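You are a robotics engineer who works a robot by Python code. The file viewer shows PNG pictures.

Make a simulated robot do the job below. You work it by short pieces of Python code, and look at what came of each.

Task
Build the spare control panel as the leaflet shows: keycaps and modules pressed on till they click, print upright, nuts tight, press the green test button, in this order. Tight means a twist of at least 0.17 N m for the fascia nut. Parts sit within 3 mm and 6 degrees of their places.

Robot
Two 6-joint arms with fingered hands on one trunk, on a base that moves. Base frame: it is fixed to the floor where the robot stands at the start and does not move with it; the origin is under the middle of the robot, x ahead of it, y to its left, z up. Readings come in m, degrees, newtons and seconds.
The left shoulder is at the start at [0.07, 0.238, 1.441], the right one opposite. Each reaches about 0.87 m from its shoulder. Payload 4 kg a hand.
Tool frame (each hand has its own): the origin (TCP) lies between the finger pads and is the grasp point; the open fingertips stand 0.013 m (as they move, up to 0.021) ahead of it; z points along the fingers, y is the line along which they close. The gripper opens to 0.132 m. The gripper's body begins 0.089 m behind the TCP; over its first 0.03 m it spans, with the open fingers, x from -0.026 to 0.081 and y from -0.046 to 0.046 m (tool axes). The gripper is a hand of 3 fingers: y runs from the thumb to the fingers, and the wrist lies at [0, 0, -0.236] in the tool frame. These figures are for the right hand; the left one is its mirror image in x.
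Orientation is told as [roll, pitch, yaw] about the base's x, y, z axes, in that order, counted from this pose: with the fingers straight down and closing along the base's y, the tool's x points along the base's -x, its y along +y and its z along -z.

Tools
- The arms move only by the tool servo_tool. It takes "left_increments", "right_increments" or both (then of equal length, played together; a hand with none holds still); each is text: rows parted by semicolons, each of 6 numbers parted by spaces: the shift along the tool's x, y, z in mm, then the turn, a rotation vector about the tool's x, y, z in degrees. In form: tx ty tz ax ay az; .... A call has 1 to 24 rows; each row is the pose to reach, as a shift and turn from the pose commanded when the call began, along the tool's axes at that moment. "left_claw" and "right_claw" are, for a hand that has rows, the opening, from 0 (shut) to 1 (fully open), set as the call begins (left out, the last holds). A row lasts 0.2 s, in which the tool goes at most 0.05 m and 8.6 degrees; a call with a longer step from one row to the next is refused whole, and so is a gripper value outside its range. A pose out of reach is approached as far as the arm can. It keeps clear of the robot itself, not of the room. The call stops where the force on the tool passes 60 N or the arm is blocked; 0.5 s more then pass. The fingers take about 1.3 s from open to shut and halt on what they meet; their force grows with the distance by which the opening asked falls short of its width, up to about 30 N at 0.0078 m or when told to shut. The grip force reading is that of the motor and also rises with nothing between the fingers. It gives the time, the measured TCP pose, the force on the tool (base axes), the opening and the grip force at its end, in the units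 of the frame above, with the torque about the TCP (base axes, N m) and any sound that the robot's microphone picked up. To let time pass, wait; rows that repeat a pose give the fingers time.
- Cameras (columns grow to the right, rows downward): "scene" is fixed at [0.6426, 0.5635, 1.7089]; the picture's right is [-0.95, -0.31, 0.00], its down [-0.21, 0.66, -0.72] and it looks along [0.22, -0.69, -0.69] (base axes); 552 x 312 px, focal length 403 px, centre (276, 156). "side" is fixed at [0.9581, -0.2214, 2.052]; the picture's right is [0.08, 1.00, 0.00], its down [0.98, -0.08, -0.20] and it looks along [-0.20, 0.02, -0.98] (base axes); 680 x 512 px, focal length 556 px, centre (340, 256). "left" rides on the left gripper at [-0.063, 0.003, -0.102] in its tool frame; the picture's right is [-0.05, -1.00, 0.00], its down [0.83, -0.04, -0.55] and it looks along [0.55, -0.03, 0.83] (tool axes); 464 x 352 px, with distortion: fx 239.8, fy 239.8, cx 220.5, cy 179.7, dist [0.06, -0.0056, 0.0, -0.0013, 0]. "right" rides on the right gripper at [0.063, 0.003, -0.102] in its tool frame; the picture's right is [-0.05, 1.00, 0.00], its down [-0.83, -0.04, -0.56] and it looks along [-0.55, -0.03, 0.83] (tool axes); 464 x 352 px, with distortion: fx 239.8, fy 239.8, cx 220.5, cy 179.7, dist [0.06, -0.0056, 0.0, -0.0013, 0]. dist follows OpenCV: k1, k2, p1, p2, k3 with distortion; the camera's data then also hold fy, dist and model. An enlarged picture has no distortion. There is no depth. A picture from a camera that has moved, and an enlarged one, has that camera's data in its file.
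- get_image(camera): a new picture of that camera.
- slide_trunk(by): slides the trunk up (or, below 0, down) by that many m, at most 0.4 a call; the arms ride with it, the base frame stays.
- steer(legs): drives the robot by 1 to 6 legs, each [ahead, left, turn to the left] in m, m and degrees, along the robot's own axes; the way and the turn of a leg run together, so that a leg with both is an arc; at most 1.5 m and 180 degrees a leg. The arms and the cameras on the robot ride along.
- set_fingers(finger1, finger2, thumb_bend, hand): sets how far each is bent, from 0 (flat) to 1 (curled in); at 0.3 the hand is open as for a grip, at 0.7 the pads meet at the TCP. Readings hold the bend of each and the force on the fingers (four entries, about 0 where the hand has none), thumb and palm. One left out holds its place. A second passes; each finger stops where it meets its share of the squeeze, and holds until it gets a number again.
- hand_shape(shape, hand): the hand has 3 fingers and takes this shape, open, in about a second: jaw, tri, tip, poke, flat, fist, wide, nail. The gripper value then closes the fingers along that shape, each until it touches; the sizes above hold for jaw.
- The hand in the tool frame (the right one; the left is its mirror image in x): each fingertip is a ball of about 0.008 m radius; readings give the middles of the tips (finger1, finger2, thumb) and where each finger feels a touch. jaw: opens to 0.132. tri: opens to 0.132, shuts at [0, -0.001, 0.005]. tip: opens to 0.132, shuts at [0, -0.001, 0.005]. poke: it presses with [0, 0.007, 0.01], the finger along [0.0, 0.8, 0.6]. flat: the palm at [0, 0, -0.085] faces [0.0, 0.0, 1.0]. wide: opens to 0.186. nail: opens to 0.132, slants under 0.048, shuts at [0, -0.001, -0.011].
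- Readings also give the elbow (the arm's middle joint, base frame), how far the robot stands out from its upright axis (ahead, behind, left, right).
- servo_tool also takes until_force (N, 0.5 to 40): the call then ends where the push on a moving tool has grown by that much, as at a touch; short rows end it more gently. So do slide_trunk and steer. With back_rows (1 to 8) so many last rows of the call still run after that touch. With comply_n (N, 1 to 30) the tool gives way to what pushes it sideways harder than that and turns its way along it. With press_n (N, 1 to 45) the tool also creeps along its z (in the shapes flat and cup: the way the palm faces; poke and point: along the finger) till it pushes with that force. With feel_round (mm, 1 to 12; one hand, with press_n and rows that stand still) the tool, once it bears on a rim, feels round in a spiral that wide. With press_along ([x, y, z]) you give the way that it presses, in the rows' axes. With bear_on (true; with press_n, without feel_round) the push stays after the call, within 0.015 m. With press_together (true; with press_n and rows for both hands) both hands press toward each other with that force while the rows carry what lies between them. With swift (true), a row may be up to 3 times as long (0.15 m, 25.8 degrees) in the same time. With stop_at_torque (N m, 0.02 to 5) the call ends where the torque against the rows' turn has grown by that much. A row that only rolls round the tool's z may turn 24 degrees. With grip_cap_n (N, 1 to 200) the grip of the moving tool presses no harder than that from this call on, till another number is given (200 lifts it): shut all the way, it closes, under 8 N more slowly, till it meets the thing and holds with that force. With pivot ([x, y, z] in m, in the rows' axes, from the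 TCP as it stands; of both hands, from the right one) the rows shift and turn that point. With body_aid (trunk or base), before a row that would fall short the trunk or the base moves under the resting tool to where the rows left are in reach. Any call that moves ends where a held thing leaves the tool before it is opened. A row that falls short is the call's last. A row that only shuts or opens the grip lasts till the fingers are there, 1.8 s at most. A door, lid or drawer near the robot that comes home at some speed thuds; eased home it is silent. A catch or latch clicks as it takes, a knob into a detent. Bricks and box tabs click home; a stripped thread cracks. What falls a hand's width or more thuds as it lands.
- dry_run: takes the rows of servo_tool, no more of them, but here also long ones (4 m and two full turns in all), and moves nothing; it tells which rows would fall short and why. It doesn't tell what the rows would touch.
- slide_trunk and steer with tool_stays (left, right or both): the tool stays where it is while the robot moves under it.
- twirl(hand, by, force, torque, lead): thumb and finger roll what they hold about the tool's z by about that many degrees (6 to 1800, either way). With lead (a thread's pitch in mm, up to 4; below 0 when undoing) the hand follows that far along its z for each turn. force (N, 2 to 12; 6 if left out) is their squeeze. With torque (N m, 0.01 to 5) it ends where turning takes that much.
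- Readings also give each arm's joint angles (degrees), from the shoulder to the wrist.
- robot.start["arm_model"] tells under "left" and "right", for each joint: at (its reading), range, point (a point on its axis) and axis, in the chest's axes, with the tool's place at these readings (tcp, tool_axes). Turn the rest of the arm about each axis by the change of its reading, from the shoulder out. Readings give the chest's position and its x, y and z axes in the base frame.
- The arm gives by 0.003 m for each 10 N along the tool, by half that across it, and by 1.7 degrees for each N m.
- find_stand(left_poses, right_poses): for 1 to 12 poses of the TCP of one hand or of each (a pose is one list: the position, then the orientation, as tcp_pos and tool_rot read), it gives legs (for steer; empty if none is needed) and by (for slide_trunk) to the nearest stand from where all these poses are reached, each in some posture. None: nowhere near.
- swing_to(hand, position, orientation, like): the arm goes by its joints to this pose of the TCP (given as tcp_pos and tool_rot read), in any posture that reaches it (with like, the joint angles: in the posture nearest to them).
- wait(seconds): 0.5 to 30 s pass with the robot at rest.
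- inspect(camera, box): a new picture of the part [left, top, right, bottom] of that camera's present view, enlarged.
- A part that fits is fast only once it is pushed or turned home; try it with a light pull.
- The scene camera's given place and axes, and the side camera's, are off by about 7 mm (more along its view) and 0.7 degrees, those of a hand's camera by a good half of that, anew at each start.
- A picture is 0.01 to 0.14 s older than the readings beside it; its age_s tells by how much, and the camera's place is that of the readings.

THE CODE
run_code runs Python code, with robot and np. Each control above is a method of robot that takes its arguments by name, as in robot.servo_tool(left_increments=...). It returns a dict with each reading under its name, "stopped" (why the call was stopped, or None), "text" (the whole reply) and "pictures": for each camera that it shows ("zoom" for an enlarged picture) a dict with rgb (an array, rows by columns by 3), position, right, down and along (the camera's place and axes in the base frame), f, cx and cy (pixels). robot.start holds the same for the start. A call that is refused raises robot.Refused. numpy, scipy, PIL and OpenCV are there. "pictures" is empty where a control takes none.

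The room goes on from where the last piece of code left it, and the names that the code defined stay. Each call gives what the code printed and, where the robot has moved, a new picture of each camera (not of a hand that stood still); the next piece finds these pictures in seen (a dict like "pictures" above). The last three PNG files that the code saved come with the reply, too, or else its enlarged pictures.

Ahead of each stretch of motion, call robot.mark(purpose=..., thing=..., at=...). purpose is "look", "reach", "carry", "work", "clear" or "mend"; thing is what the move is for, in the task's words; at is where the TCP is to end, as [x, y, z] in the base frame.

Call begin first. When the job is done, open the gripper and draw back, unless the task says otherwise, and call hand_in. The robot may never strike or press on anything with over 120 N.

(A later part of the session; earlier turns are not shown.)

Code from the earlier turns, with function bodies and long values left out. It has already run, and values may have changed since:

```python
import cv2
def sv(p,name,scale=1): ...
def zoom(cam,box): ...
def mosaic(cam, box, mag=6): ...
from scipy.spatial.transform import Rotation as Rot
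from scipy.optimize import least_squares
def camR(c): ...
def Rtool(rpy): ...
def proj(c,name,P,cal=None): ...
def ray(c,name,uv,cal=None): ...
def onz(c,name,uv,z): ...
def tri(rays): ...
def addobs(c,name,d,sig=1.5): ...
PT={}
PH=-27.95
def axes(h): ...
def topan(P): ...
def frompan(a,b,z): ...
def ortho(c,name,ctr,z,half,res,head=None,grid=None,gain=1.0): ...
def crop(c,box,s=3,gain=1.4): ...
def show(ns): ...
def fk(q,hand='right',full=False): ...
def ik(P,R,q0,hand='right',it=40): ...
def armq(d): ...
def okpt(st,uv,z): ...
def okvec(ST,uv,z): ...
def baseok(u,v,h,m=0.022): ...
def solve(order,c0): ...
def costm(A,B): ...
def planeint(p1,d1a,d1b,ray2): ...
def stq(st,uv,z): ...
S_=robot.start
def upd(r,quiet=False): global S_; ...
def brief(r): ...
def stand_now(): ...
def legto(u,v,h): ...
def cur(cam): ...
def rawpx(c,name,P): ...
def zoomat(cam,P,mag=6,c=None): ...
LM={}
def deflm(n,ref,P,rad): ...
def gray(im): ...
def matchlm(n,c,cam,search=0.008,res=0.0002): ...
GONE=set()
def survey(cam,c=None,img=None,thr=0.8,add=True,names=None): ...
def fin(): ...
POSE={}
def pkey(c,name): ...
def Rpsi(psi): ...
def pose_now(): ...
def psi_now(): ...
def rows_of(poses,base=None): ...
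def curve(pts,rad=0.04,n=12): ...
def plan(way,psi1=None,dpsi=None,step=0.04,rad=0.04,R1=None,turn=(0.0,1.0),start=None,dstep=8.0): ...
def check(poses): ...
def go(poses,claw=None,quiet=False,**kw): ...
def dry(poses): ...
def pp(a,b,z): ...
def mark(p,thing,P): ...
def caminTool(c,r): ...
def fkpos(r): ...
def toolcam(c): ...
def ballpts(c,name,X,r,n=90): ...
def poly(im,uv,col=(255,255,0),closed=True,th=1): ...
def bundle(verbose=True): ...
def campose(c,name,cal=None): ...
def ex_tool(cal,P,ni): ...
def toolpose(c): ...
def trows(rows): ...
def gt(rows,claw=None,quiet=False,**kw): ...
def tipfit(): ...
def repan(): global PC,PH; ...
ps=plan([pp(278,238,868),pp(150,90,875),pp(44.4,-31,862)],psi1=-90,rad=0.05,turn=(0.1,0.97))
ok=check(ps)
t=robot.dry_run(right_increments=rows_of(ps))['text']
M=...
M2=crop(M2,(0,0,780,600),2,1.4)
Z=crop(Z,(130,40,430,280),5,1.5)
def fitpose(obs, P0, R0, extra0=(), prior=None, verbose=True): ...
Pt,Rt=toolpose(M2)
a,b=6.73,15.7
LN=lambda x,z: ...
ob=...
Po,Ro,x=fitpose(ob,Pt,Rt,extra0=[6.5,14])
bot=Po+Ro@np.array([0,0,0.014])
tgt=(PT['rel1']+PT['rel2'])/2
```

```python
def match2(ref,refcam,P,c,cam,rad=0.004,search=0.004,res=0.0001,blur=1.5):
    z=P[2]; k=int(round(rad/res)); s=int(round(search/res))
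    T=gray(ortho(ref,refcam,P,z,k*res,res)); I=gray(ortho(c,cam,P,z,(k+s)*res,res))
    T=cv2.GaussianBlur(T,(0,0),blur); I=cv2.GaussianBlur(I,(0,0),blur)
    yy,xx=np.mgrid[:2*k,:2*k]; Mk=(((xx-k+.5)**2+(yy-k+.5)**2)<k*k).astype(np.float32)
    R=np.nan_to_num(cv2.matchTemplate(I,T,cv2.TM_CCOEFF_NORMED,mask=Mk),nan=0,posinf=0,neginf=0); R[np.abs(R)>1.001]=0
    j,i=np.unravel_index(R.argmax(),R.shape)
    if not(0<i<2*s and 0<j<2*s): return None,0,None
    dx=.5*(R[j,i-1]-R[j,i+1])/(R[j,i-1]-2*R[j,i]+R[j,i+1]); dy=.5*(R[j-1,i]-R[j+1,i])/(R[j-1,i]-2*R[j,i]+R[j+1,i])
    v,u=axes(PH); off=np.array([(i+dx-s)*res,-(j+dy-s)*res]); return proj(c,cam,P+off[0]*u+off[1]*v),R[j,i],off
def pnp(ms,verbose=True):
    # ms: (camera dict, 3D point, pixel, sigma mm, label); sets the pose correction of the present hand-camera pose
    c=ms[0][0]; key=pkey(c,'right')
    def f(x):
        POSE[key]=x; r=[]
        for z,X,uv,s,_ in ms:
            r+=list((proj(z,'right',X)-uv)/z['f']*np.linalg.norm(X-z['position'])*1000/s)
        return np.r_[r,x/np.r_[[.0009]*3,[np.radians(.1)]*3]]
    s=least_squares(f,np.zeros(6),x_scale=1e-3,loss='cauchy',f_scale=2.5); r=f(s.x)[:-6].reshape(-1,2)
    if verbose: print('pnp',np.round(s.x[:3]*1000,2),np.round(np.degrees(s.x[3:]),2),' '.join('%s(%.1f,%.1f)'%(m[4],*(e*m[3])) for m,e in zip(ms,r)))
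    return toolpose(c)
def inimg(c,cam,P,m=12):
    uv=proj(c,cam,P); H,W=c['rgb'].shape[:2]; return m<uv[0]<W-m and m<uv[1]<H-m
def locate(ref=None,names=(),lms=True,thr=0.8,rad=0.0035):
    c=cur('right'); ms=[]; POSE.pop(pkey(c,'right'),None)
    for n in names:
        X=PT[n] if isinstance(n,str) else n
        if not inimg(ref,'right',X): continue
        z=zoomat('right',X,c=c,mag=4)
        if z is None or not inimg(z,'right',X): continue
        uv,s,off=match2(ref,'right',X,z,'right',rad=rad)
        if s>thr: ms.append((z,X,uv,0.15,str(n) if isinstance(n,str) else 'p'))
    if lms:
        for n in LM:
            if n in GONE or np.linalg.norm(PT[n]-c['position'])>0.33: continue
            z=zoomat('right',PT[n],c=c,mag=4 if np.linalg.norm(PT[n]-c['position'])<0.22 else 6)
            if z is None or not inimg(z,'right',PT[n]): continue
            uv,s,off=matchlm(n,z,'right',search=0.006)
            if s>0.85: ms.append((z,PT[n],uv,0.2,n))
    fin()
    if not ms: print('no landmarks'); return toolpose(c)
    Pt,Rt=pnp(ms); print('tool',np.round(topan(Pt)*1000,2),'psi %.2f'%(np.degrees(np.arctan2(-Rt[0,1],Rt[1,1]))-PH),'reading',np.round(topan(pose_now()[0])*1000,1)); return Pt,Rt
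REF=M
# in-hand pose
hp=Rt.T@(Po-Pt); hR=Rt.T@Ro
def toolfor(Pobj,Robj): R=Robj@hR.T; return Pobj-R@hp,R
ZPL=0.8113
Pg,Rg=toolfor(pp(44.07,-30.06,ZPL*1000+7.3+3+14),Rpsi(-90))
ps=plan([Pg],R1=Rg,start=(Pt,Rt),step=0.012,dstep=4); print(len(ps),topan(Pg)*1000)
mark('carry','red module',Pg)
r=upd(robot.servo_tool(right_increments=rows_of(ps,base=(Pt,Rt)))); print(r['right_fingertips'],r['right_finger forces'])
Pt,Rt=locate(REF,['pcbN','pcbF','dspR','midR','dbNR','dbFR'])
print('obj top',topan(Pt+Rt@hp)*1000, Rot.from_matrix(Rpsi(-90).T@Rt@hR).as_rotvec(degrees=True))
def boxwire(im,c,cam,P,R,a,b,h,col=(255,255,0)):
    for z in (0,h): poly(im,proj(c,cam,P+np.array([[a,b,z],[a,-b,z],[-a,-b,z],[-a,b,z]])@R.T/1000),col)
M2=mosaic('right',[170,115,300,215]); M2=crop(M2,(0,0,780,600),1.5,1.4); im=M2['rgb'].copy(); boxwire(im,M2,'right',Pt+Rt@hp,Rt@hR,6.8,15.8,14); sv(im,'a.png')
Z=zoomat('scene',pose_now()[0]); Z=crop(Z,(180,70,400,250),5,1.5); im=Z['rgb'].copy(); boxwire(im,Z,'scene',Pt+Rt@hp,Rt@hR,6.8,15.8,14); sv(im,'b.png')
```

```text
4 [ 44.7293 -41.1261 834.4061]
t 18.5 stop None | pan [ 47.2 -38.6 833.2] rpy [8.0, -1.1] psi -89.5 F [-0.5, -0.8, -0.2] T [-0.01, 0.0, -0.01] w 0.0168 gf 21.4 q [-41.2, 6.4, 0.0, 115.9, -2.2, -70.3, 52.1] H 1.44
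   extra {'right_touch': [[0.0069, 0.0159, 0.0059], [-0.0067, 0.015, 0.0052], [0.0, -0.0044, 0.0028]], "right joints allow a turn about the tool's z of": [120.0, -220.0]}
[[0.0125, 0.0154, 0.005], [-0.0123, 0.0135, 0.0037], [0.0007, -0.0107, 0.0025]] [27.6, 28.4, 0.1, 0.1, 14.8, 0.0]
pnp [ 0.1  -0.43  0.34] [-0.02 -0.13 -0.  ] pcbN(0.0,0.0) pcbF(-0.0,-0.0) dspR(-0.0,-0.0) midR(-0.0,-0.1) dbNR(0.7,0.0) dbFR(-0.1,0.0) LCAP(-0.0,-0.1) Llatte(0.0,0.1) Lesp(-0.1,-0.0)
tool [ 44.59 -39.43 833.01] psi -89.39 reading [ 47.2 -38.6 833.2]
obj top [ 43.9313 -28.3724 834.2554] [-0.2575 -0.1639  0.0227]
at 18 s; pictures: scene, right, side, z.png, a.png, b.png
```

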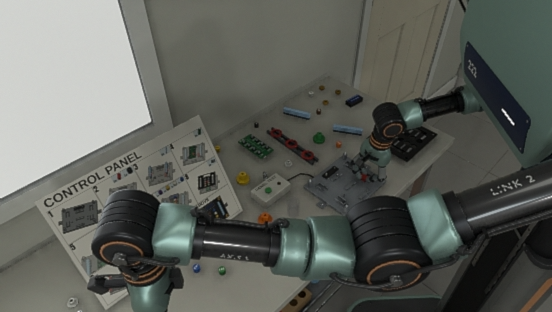

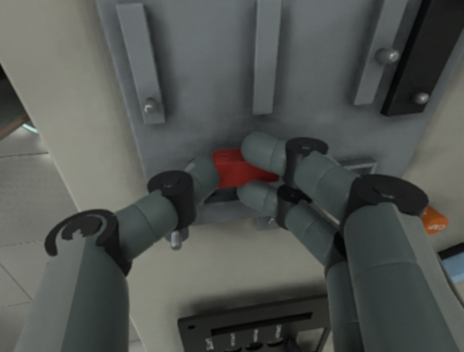

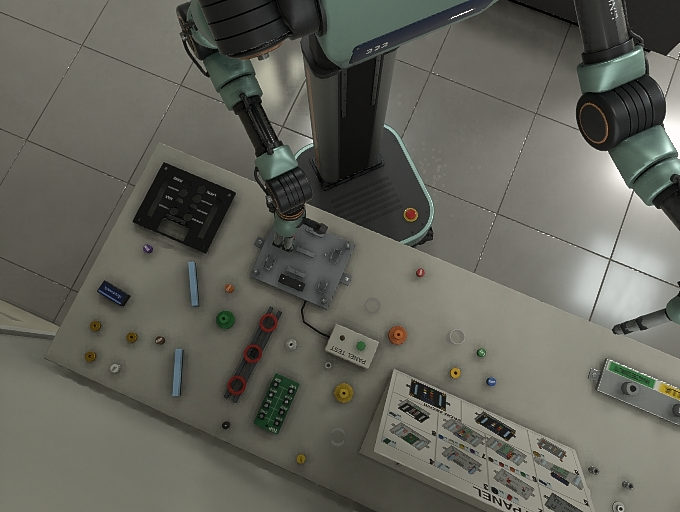

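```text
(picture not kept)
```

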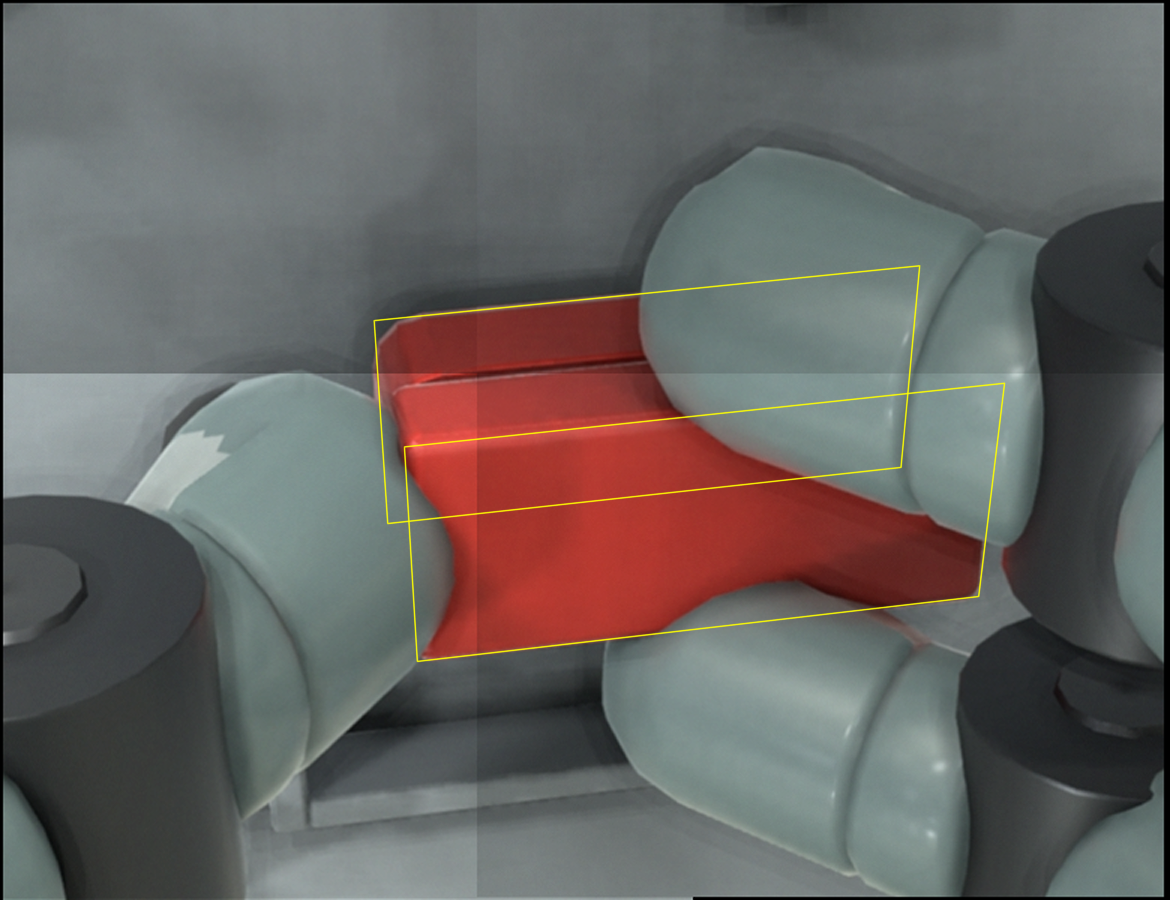

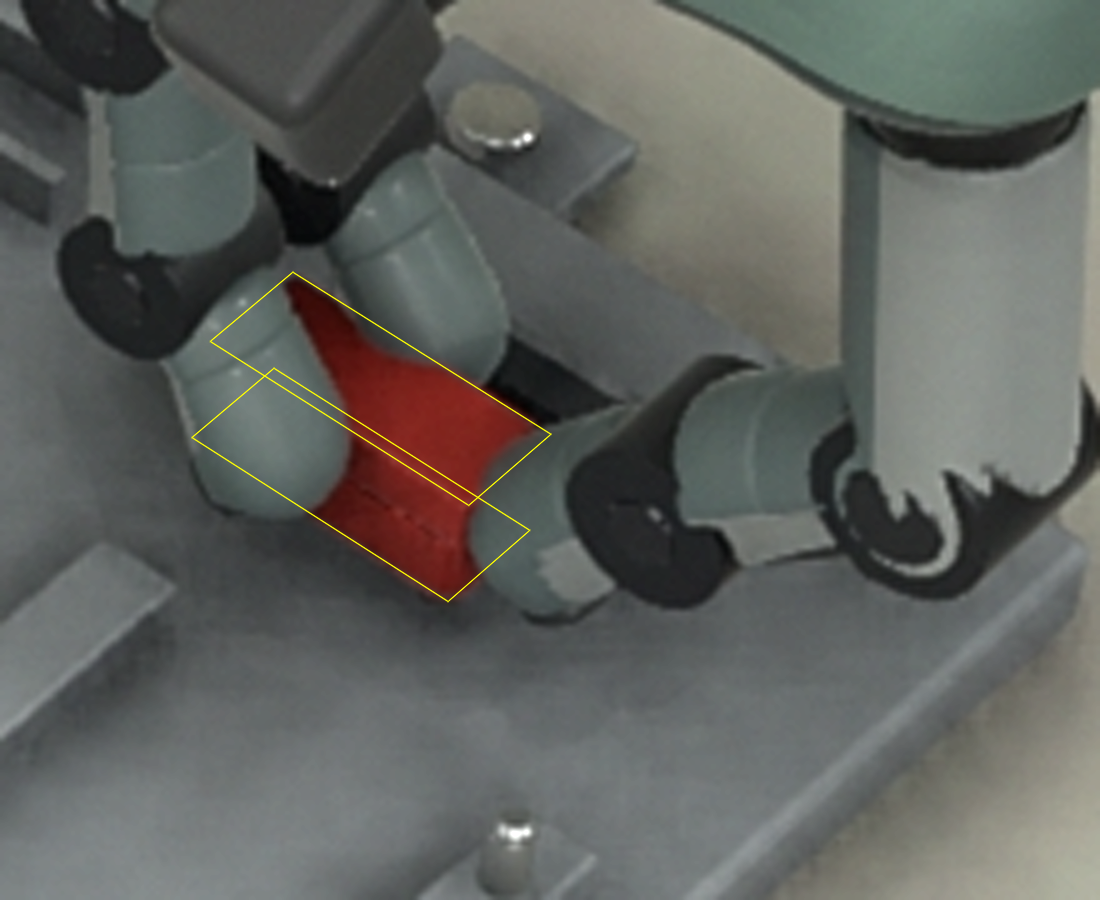

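```python
def wrows(ds,R=None):
    # ds: shifts in panel axes (u,v,z in mm) -> rows in tool axes
    R=R if R is not None else pose_now()[1]; v,u=axes(PH)
    return [tuple(R.T@(d[0]*u+d[1]*v+np.array([0,0,d[2]])))+((0,0,0) if len(d)<4 else tuple(R.T@np.array([0,0,d[3]]))) for d in ds]
mark('work','red module',pp(44.7,-41,824))
r=gt(wrows([(0.14,-1.7,0)]+[(0.14,-1.7,-z) for z in [0.7,1.5,2.5,3.5,4.5,5.5,6.5,7.5,8.5,9.5]],Rt),until_force=6); print(r['right_fingertips'],r['right_finger forces'])
def lookobj(box=(6.8,15.8,14),names=None):
    global Pt,Rt,M2,Z
    Pt,Rt=locate(REF,names or ['pcbN','pcbF','dspR','midR','dbFR'])
    print('obj top',topan(Pt+Rt@hp)*1000)
    M2=mosaic('right',[170,115,300,215]); M2=crop(M2,(0,0,780,600),1.5,1.4); im=M2['rgb'].copy(); boxwire(im,M2,'right',Pt+Rt@hp,Rt@hR,*box); sv(im,'a.png')
    Z=zoomat('scene',pose_now()[0]); Z=crop(Z,(180,70,400,250),5,1.5); im=Z['rgb'].copy(); boxwire(im,Z,'scene',Pt+Rt@hp,Rt@hR,*box); sv(im,'b.png')
lookobj()
```

```text
t 20.9 stop stopped in row 10 (right hand): the force on the tool changed by as much as was asked; the commanded pose now lies on the row's line, as far along as the tool got | pan [ 45.7 -40.3 829.1] rpy [8.0, -1.1] psi -89.5 F [0.1, 0.3, 0.3] T [-0.03, -0.01, 0.01] w 0.0166 gf 30.1 q [-41.0, 5.9, 0.0, 115.1, -2.5, -69.5, 51.9] H 1.4399
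   extra {'right_touch': [[0.0072, 0.017, 0.0055], [-0.0065, 0.0144, 0.0057], [-0.0001, -0.0053, 0.0026]], "right joints allow a turn about the tool's z of": [120.0, -220.0], 'stopped in row 10 (right hand)': "the force on the tool changed by as much as was asked; the commanded pose now lies on the row's line, as far along as the tool got"}
[[0.0121, 0.0149, 0.0045], [-0.0119, 0.012, 0.0033], [0.0004, -0.01, 0.001]] [29.9, 30.6, 0.1, 0.0, 24.7, 0.0]
pnp [ 0.24 -1.11  1.11] [ 0.1  -0.06 -0.  ] pcbN(0.0,0.1) pcbF(-0.0,-0.0) dspR(0.1,0.0) midR(-0.0,-0.1) dbFR(-0.0,0.0) LCAP(-0.0,-0.1) Lesp(-0.1,0.0)
tool [ 44.38 -40.8  828.71] psi -89.37 reading [ 45.7 -40.3 829.1]
obj top [ 43.72   -29.7396 829.9739]
at 21 s; pictures: scene, right, side, z.png, a.png, b.png
```

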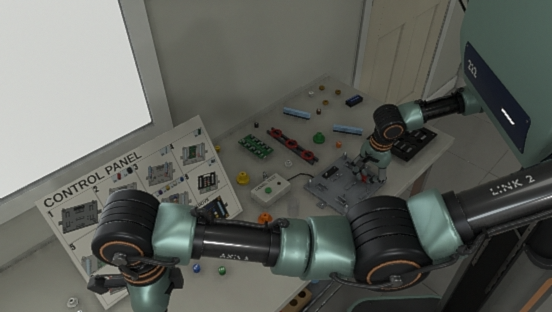

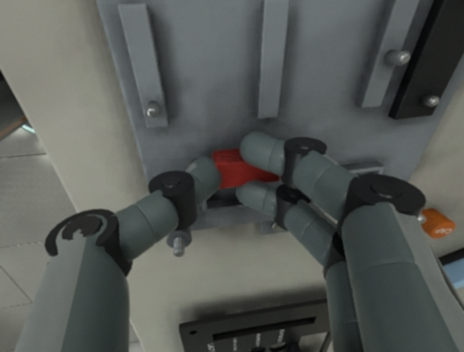

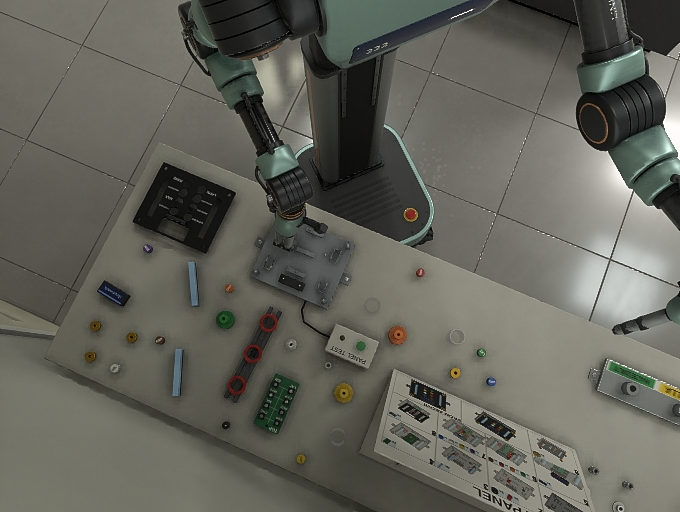

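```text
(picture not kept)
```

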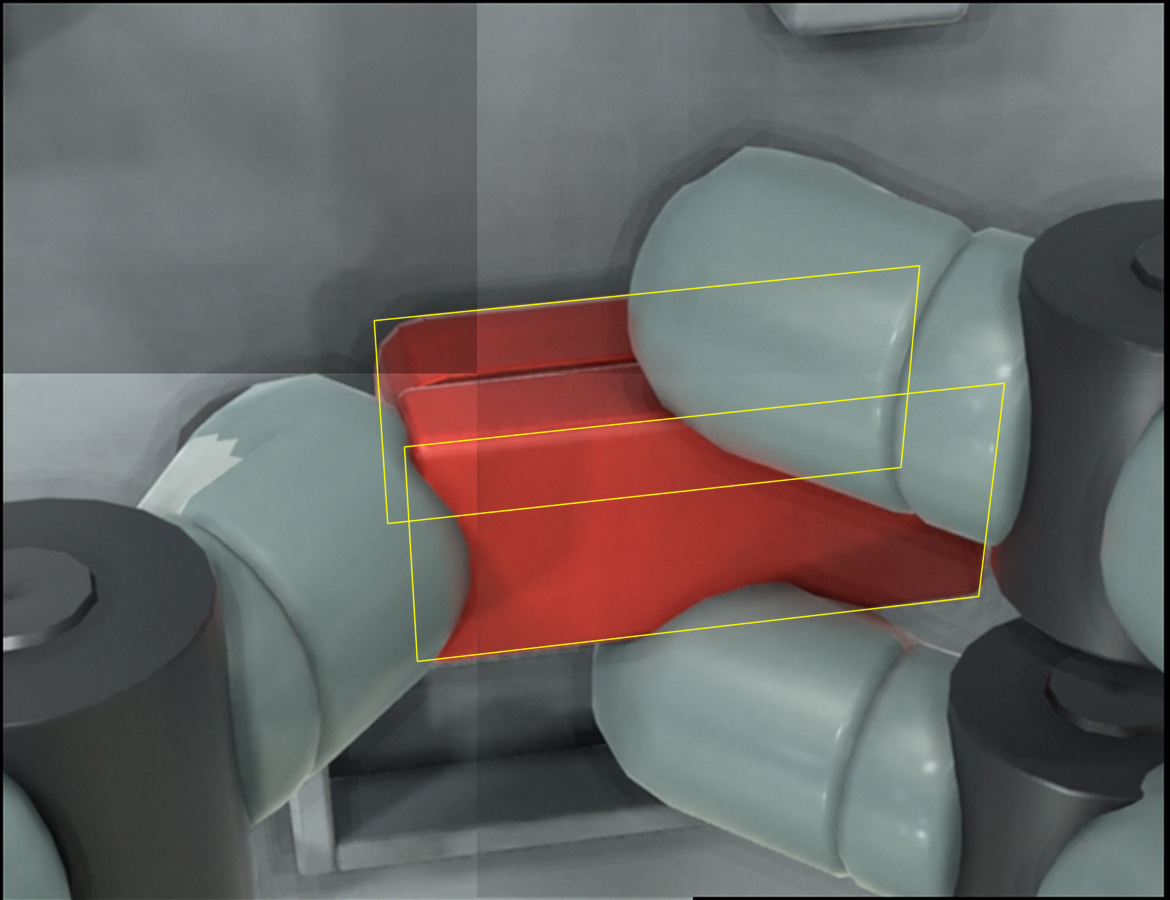

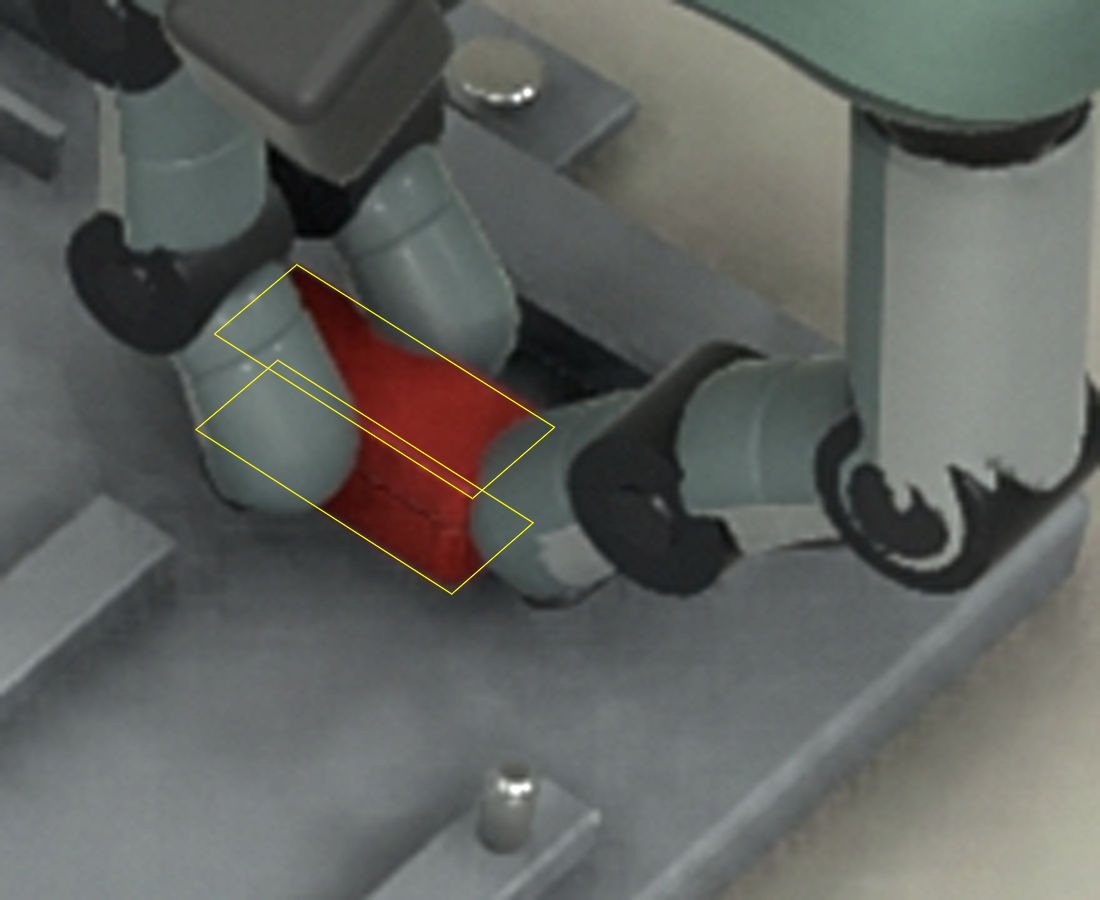

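```python
down=list(map(float,Rt.T@np.array([0,0,-1.])))
r=gt([(0,0,0)]*6,press_n=18,press_along=down); print(r['right_fingertips'],r['right_finger forces'])
lookobj()
```

```text
t 22.3 stop None | pan [ 47.  -41.1 829.8] rpy [8.6, -1.3] psi -89.3 F [-2.3, 0.3, 17.9] T [-0.23, -0.07, 0.09] w 0.0163 gf 30.0 q [-40.7, 5.6, 0.0, 114.5, -3.4, -69.2, 51.7] H 1.441
   extra {'left_mean force': [0.12, -0.12, 0.04], 'right_mean force': [-2.07, 0.87, 15.62], 'right_touch': [[0.0069, 0.0139, 0.0059], [-0.0094, 0.012, 0.0073], [-0.0005, -0.0056, 0.0024]], "right joints allow a turn about the tool's z of": [120.0, -220.0]}
[[0.0117, 0.0127, 0.0039], [-0.012, 0.0123, 0.0024], [0.0005, -0.0113, 0.0011]] [26.8, 40.4, 0.0, 0.0, 28.7, 0.0]
pnp [-0.15 -0.17  0.7 ] [ 0.09 -0.    0.  ] pcbN(0.0,0.1) pcbF(-0.1,-0.0) dspR(0.1,0.0) midR(-0.0,-0.1) dbFR(-0.0,0.1) LCAP(0.0,-0.1) Lesp(-0.1,-0.0)
tool [ 44.2  -40.41 827.4 ] psi -89.17 reading [ 47.  -41.1 829.8]
obj top [ 43.5059 -29.371  828.7699]
at 22 s; pictures: scene, side, z.png, a.png, b.png
```

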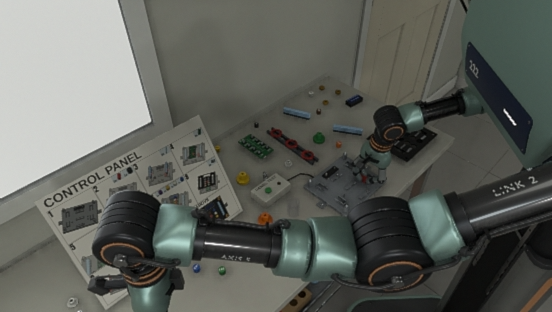

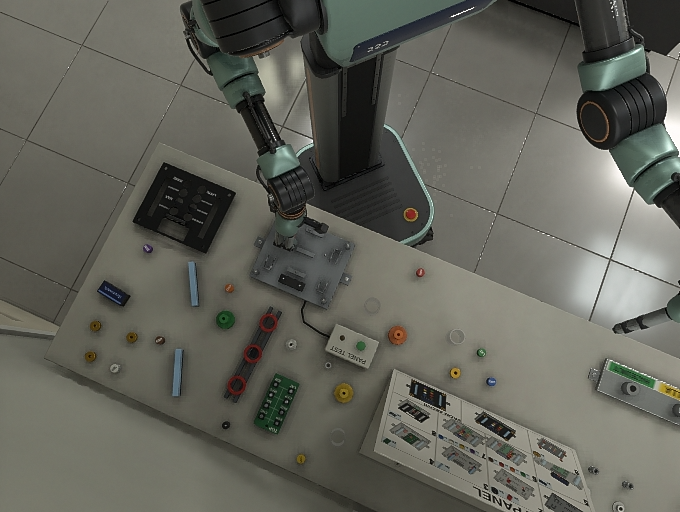

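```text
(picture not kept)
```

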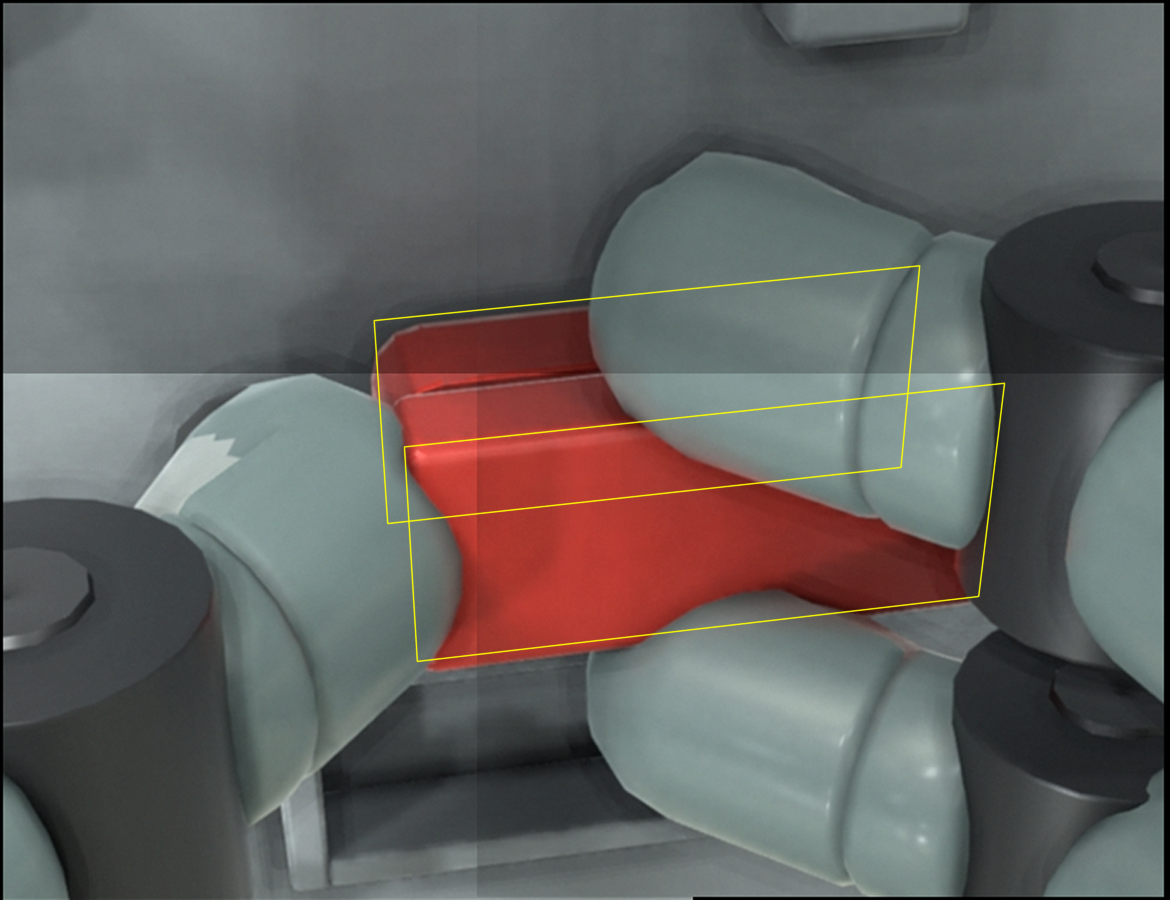

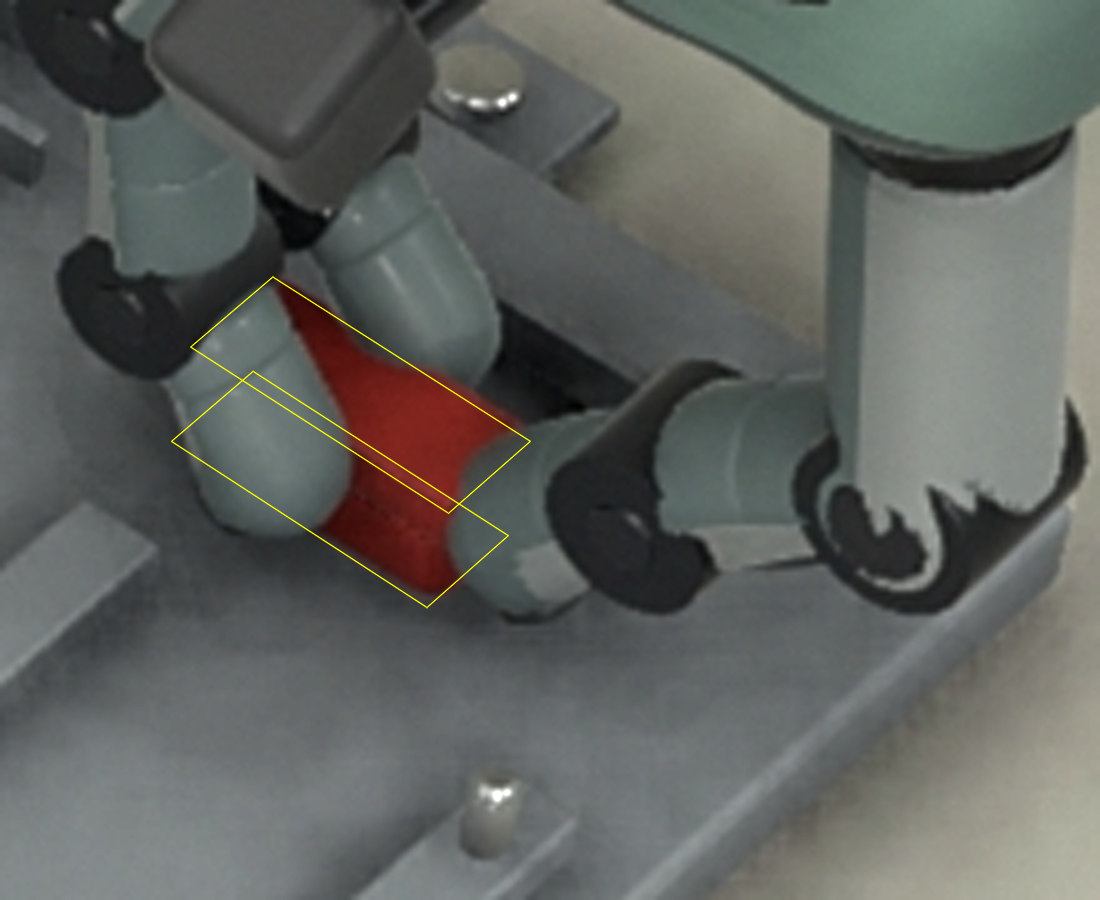

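```python
print(S_['right_bend'])
mark('mend','red module',pose_now()[0])
r=upd(robot.set_fingers(finger1=0.51,finger2=0.51,hand='right')); print(r['right_fingertips'],r['right_finger forces'],r['right_bend'])
lookobj()
```

```text
[0.67, 0.69, 0.66]
t 23.6 stop None | pan [ 47.9 -40.6 823. ] rpy [8.0, -1.0] psi -89.6 F [-2.5, 2.0, 8.3] T [0.07, 0.06, 0.01] w 0.0449 gf 10.7 q [-40.6, 5.8, 0.0, 113.7, -2.6, -68.7, 51.8] H 1.4402
   extra {'left_mean force': [0.02, 0.28, 0.01], 'right_mean force': [-6.4, 4.95, 10.36], 'right_touch': [[0.0077, 0.0477, 0.0048], [-0.0069, 0.0425, 0.0042], [0.0048, -0.0088, 0.0107]]}
[[0.0117, 0.0488, 0.0051], [-0.0122, 0.0366, 0.002], [0.0001, -0.0088, 0.0004]] [7.2, 7.5, 0.0, 0.1, 7.0, 0.0] [0.45, 0.54, 0.66]
pnp [-0.83 -1.16  0.5 ] [ 0.04  0.01 -0.02] pcbN(0.0,0.0) pcbF(-0.1,-0.1) dspR(0.1,0.0) midR(-0.0,-0.1) dbFR(-0.0,0.0) Lesp(-0.0,-0.0)
tool [ 44.79 -41.73 823.07] psi -89.38 reading [ 47.9 -40.6 823. ]
obj top [ 44.1319 -30.6686 824.3332]
at 24 s; pictures: scene, right, side, z.png, a.png, b.png
```

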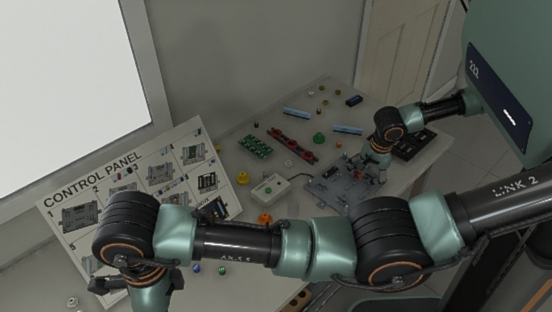

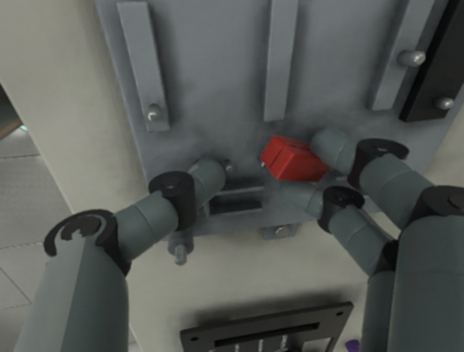

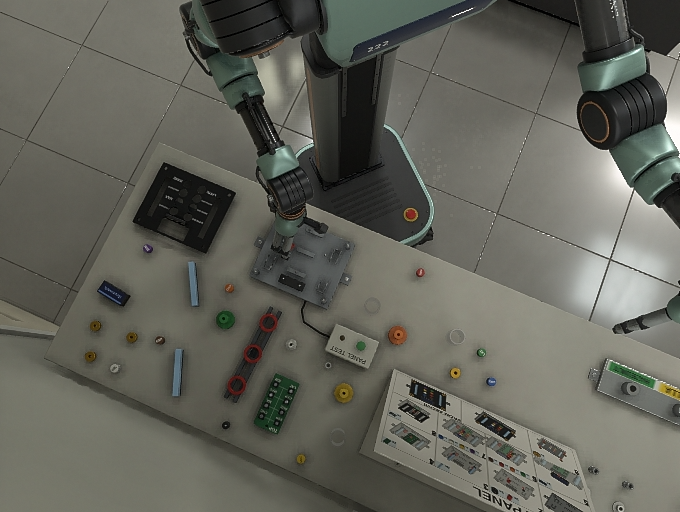

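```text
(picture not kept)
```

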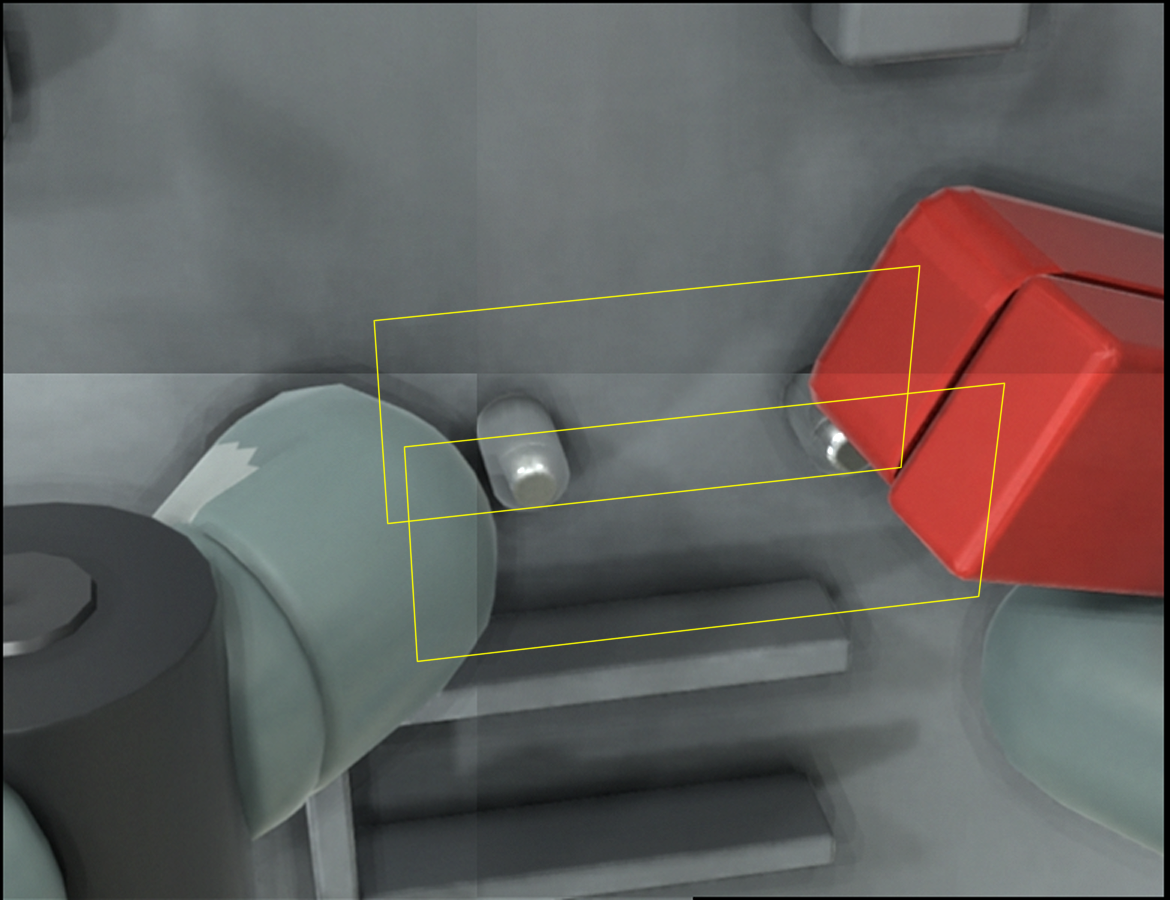

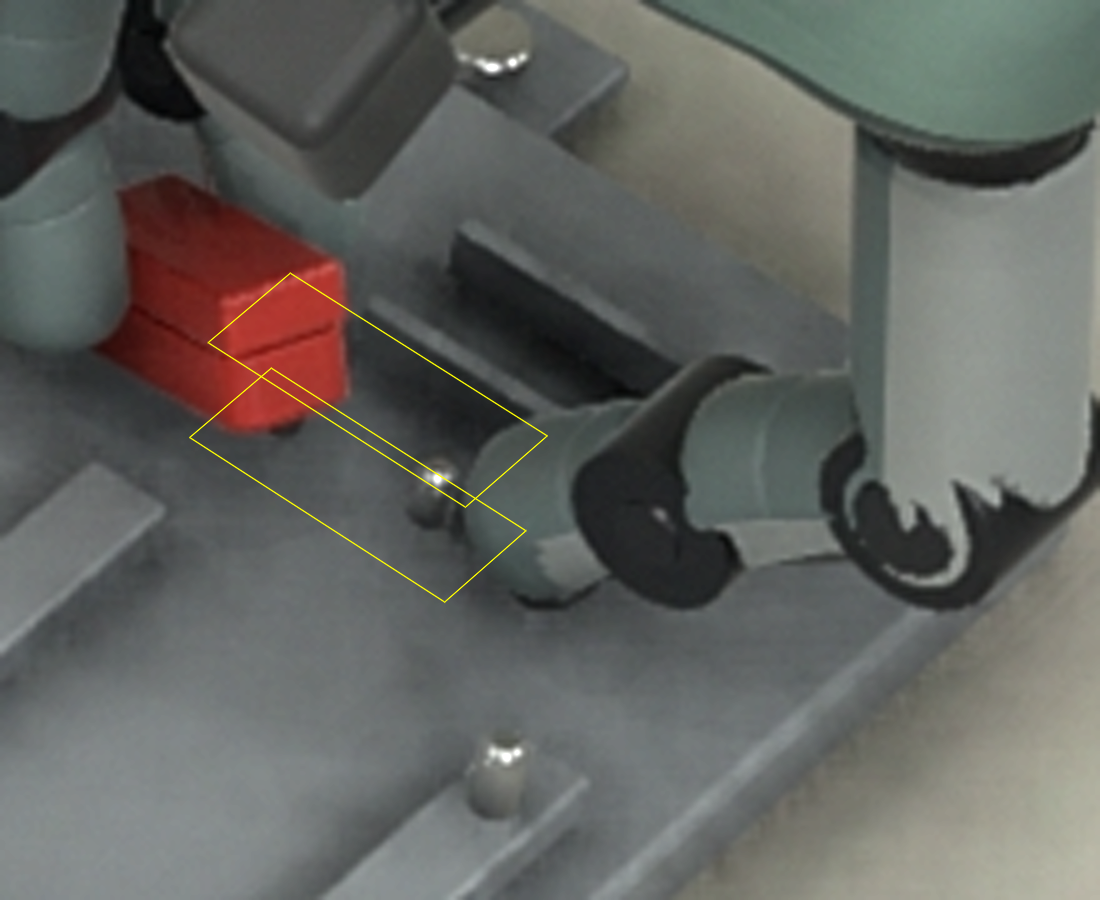

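```python
M2=mosaic('right',[240,110,370,210]); M2=crop(M2,(0,0,780,600),2,1.4); sv(M2,'a.png')
Z=zoomat('scene',pp(44,-5,825)); Z=crop(Z,(180,70,400,250),6,1.5); sv(Z,'b.png')
Y=zoomat('side',pp(44,-5,825)); Y=crop(Y,(220,150,460,370),5,1.5); sv(Y,'c.png')
```

```text
at 24 s; pictures: a.png, b.png, c.png
```

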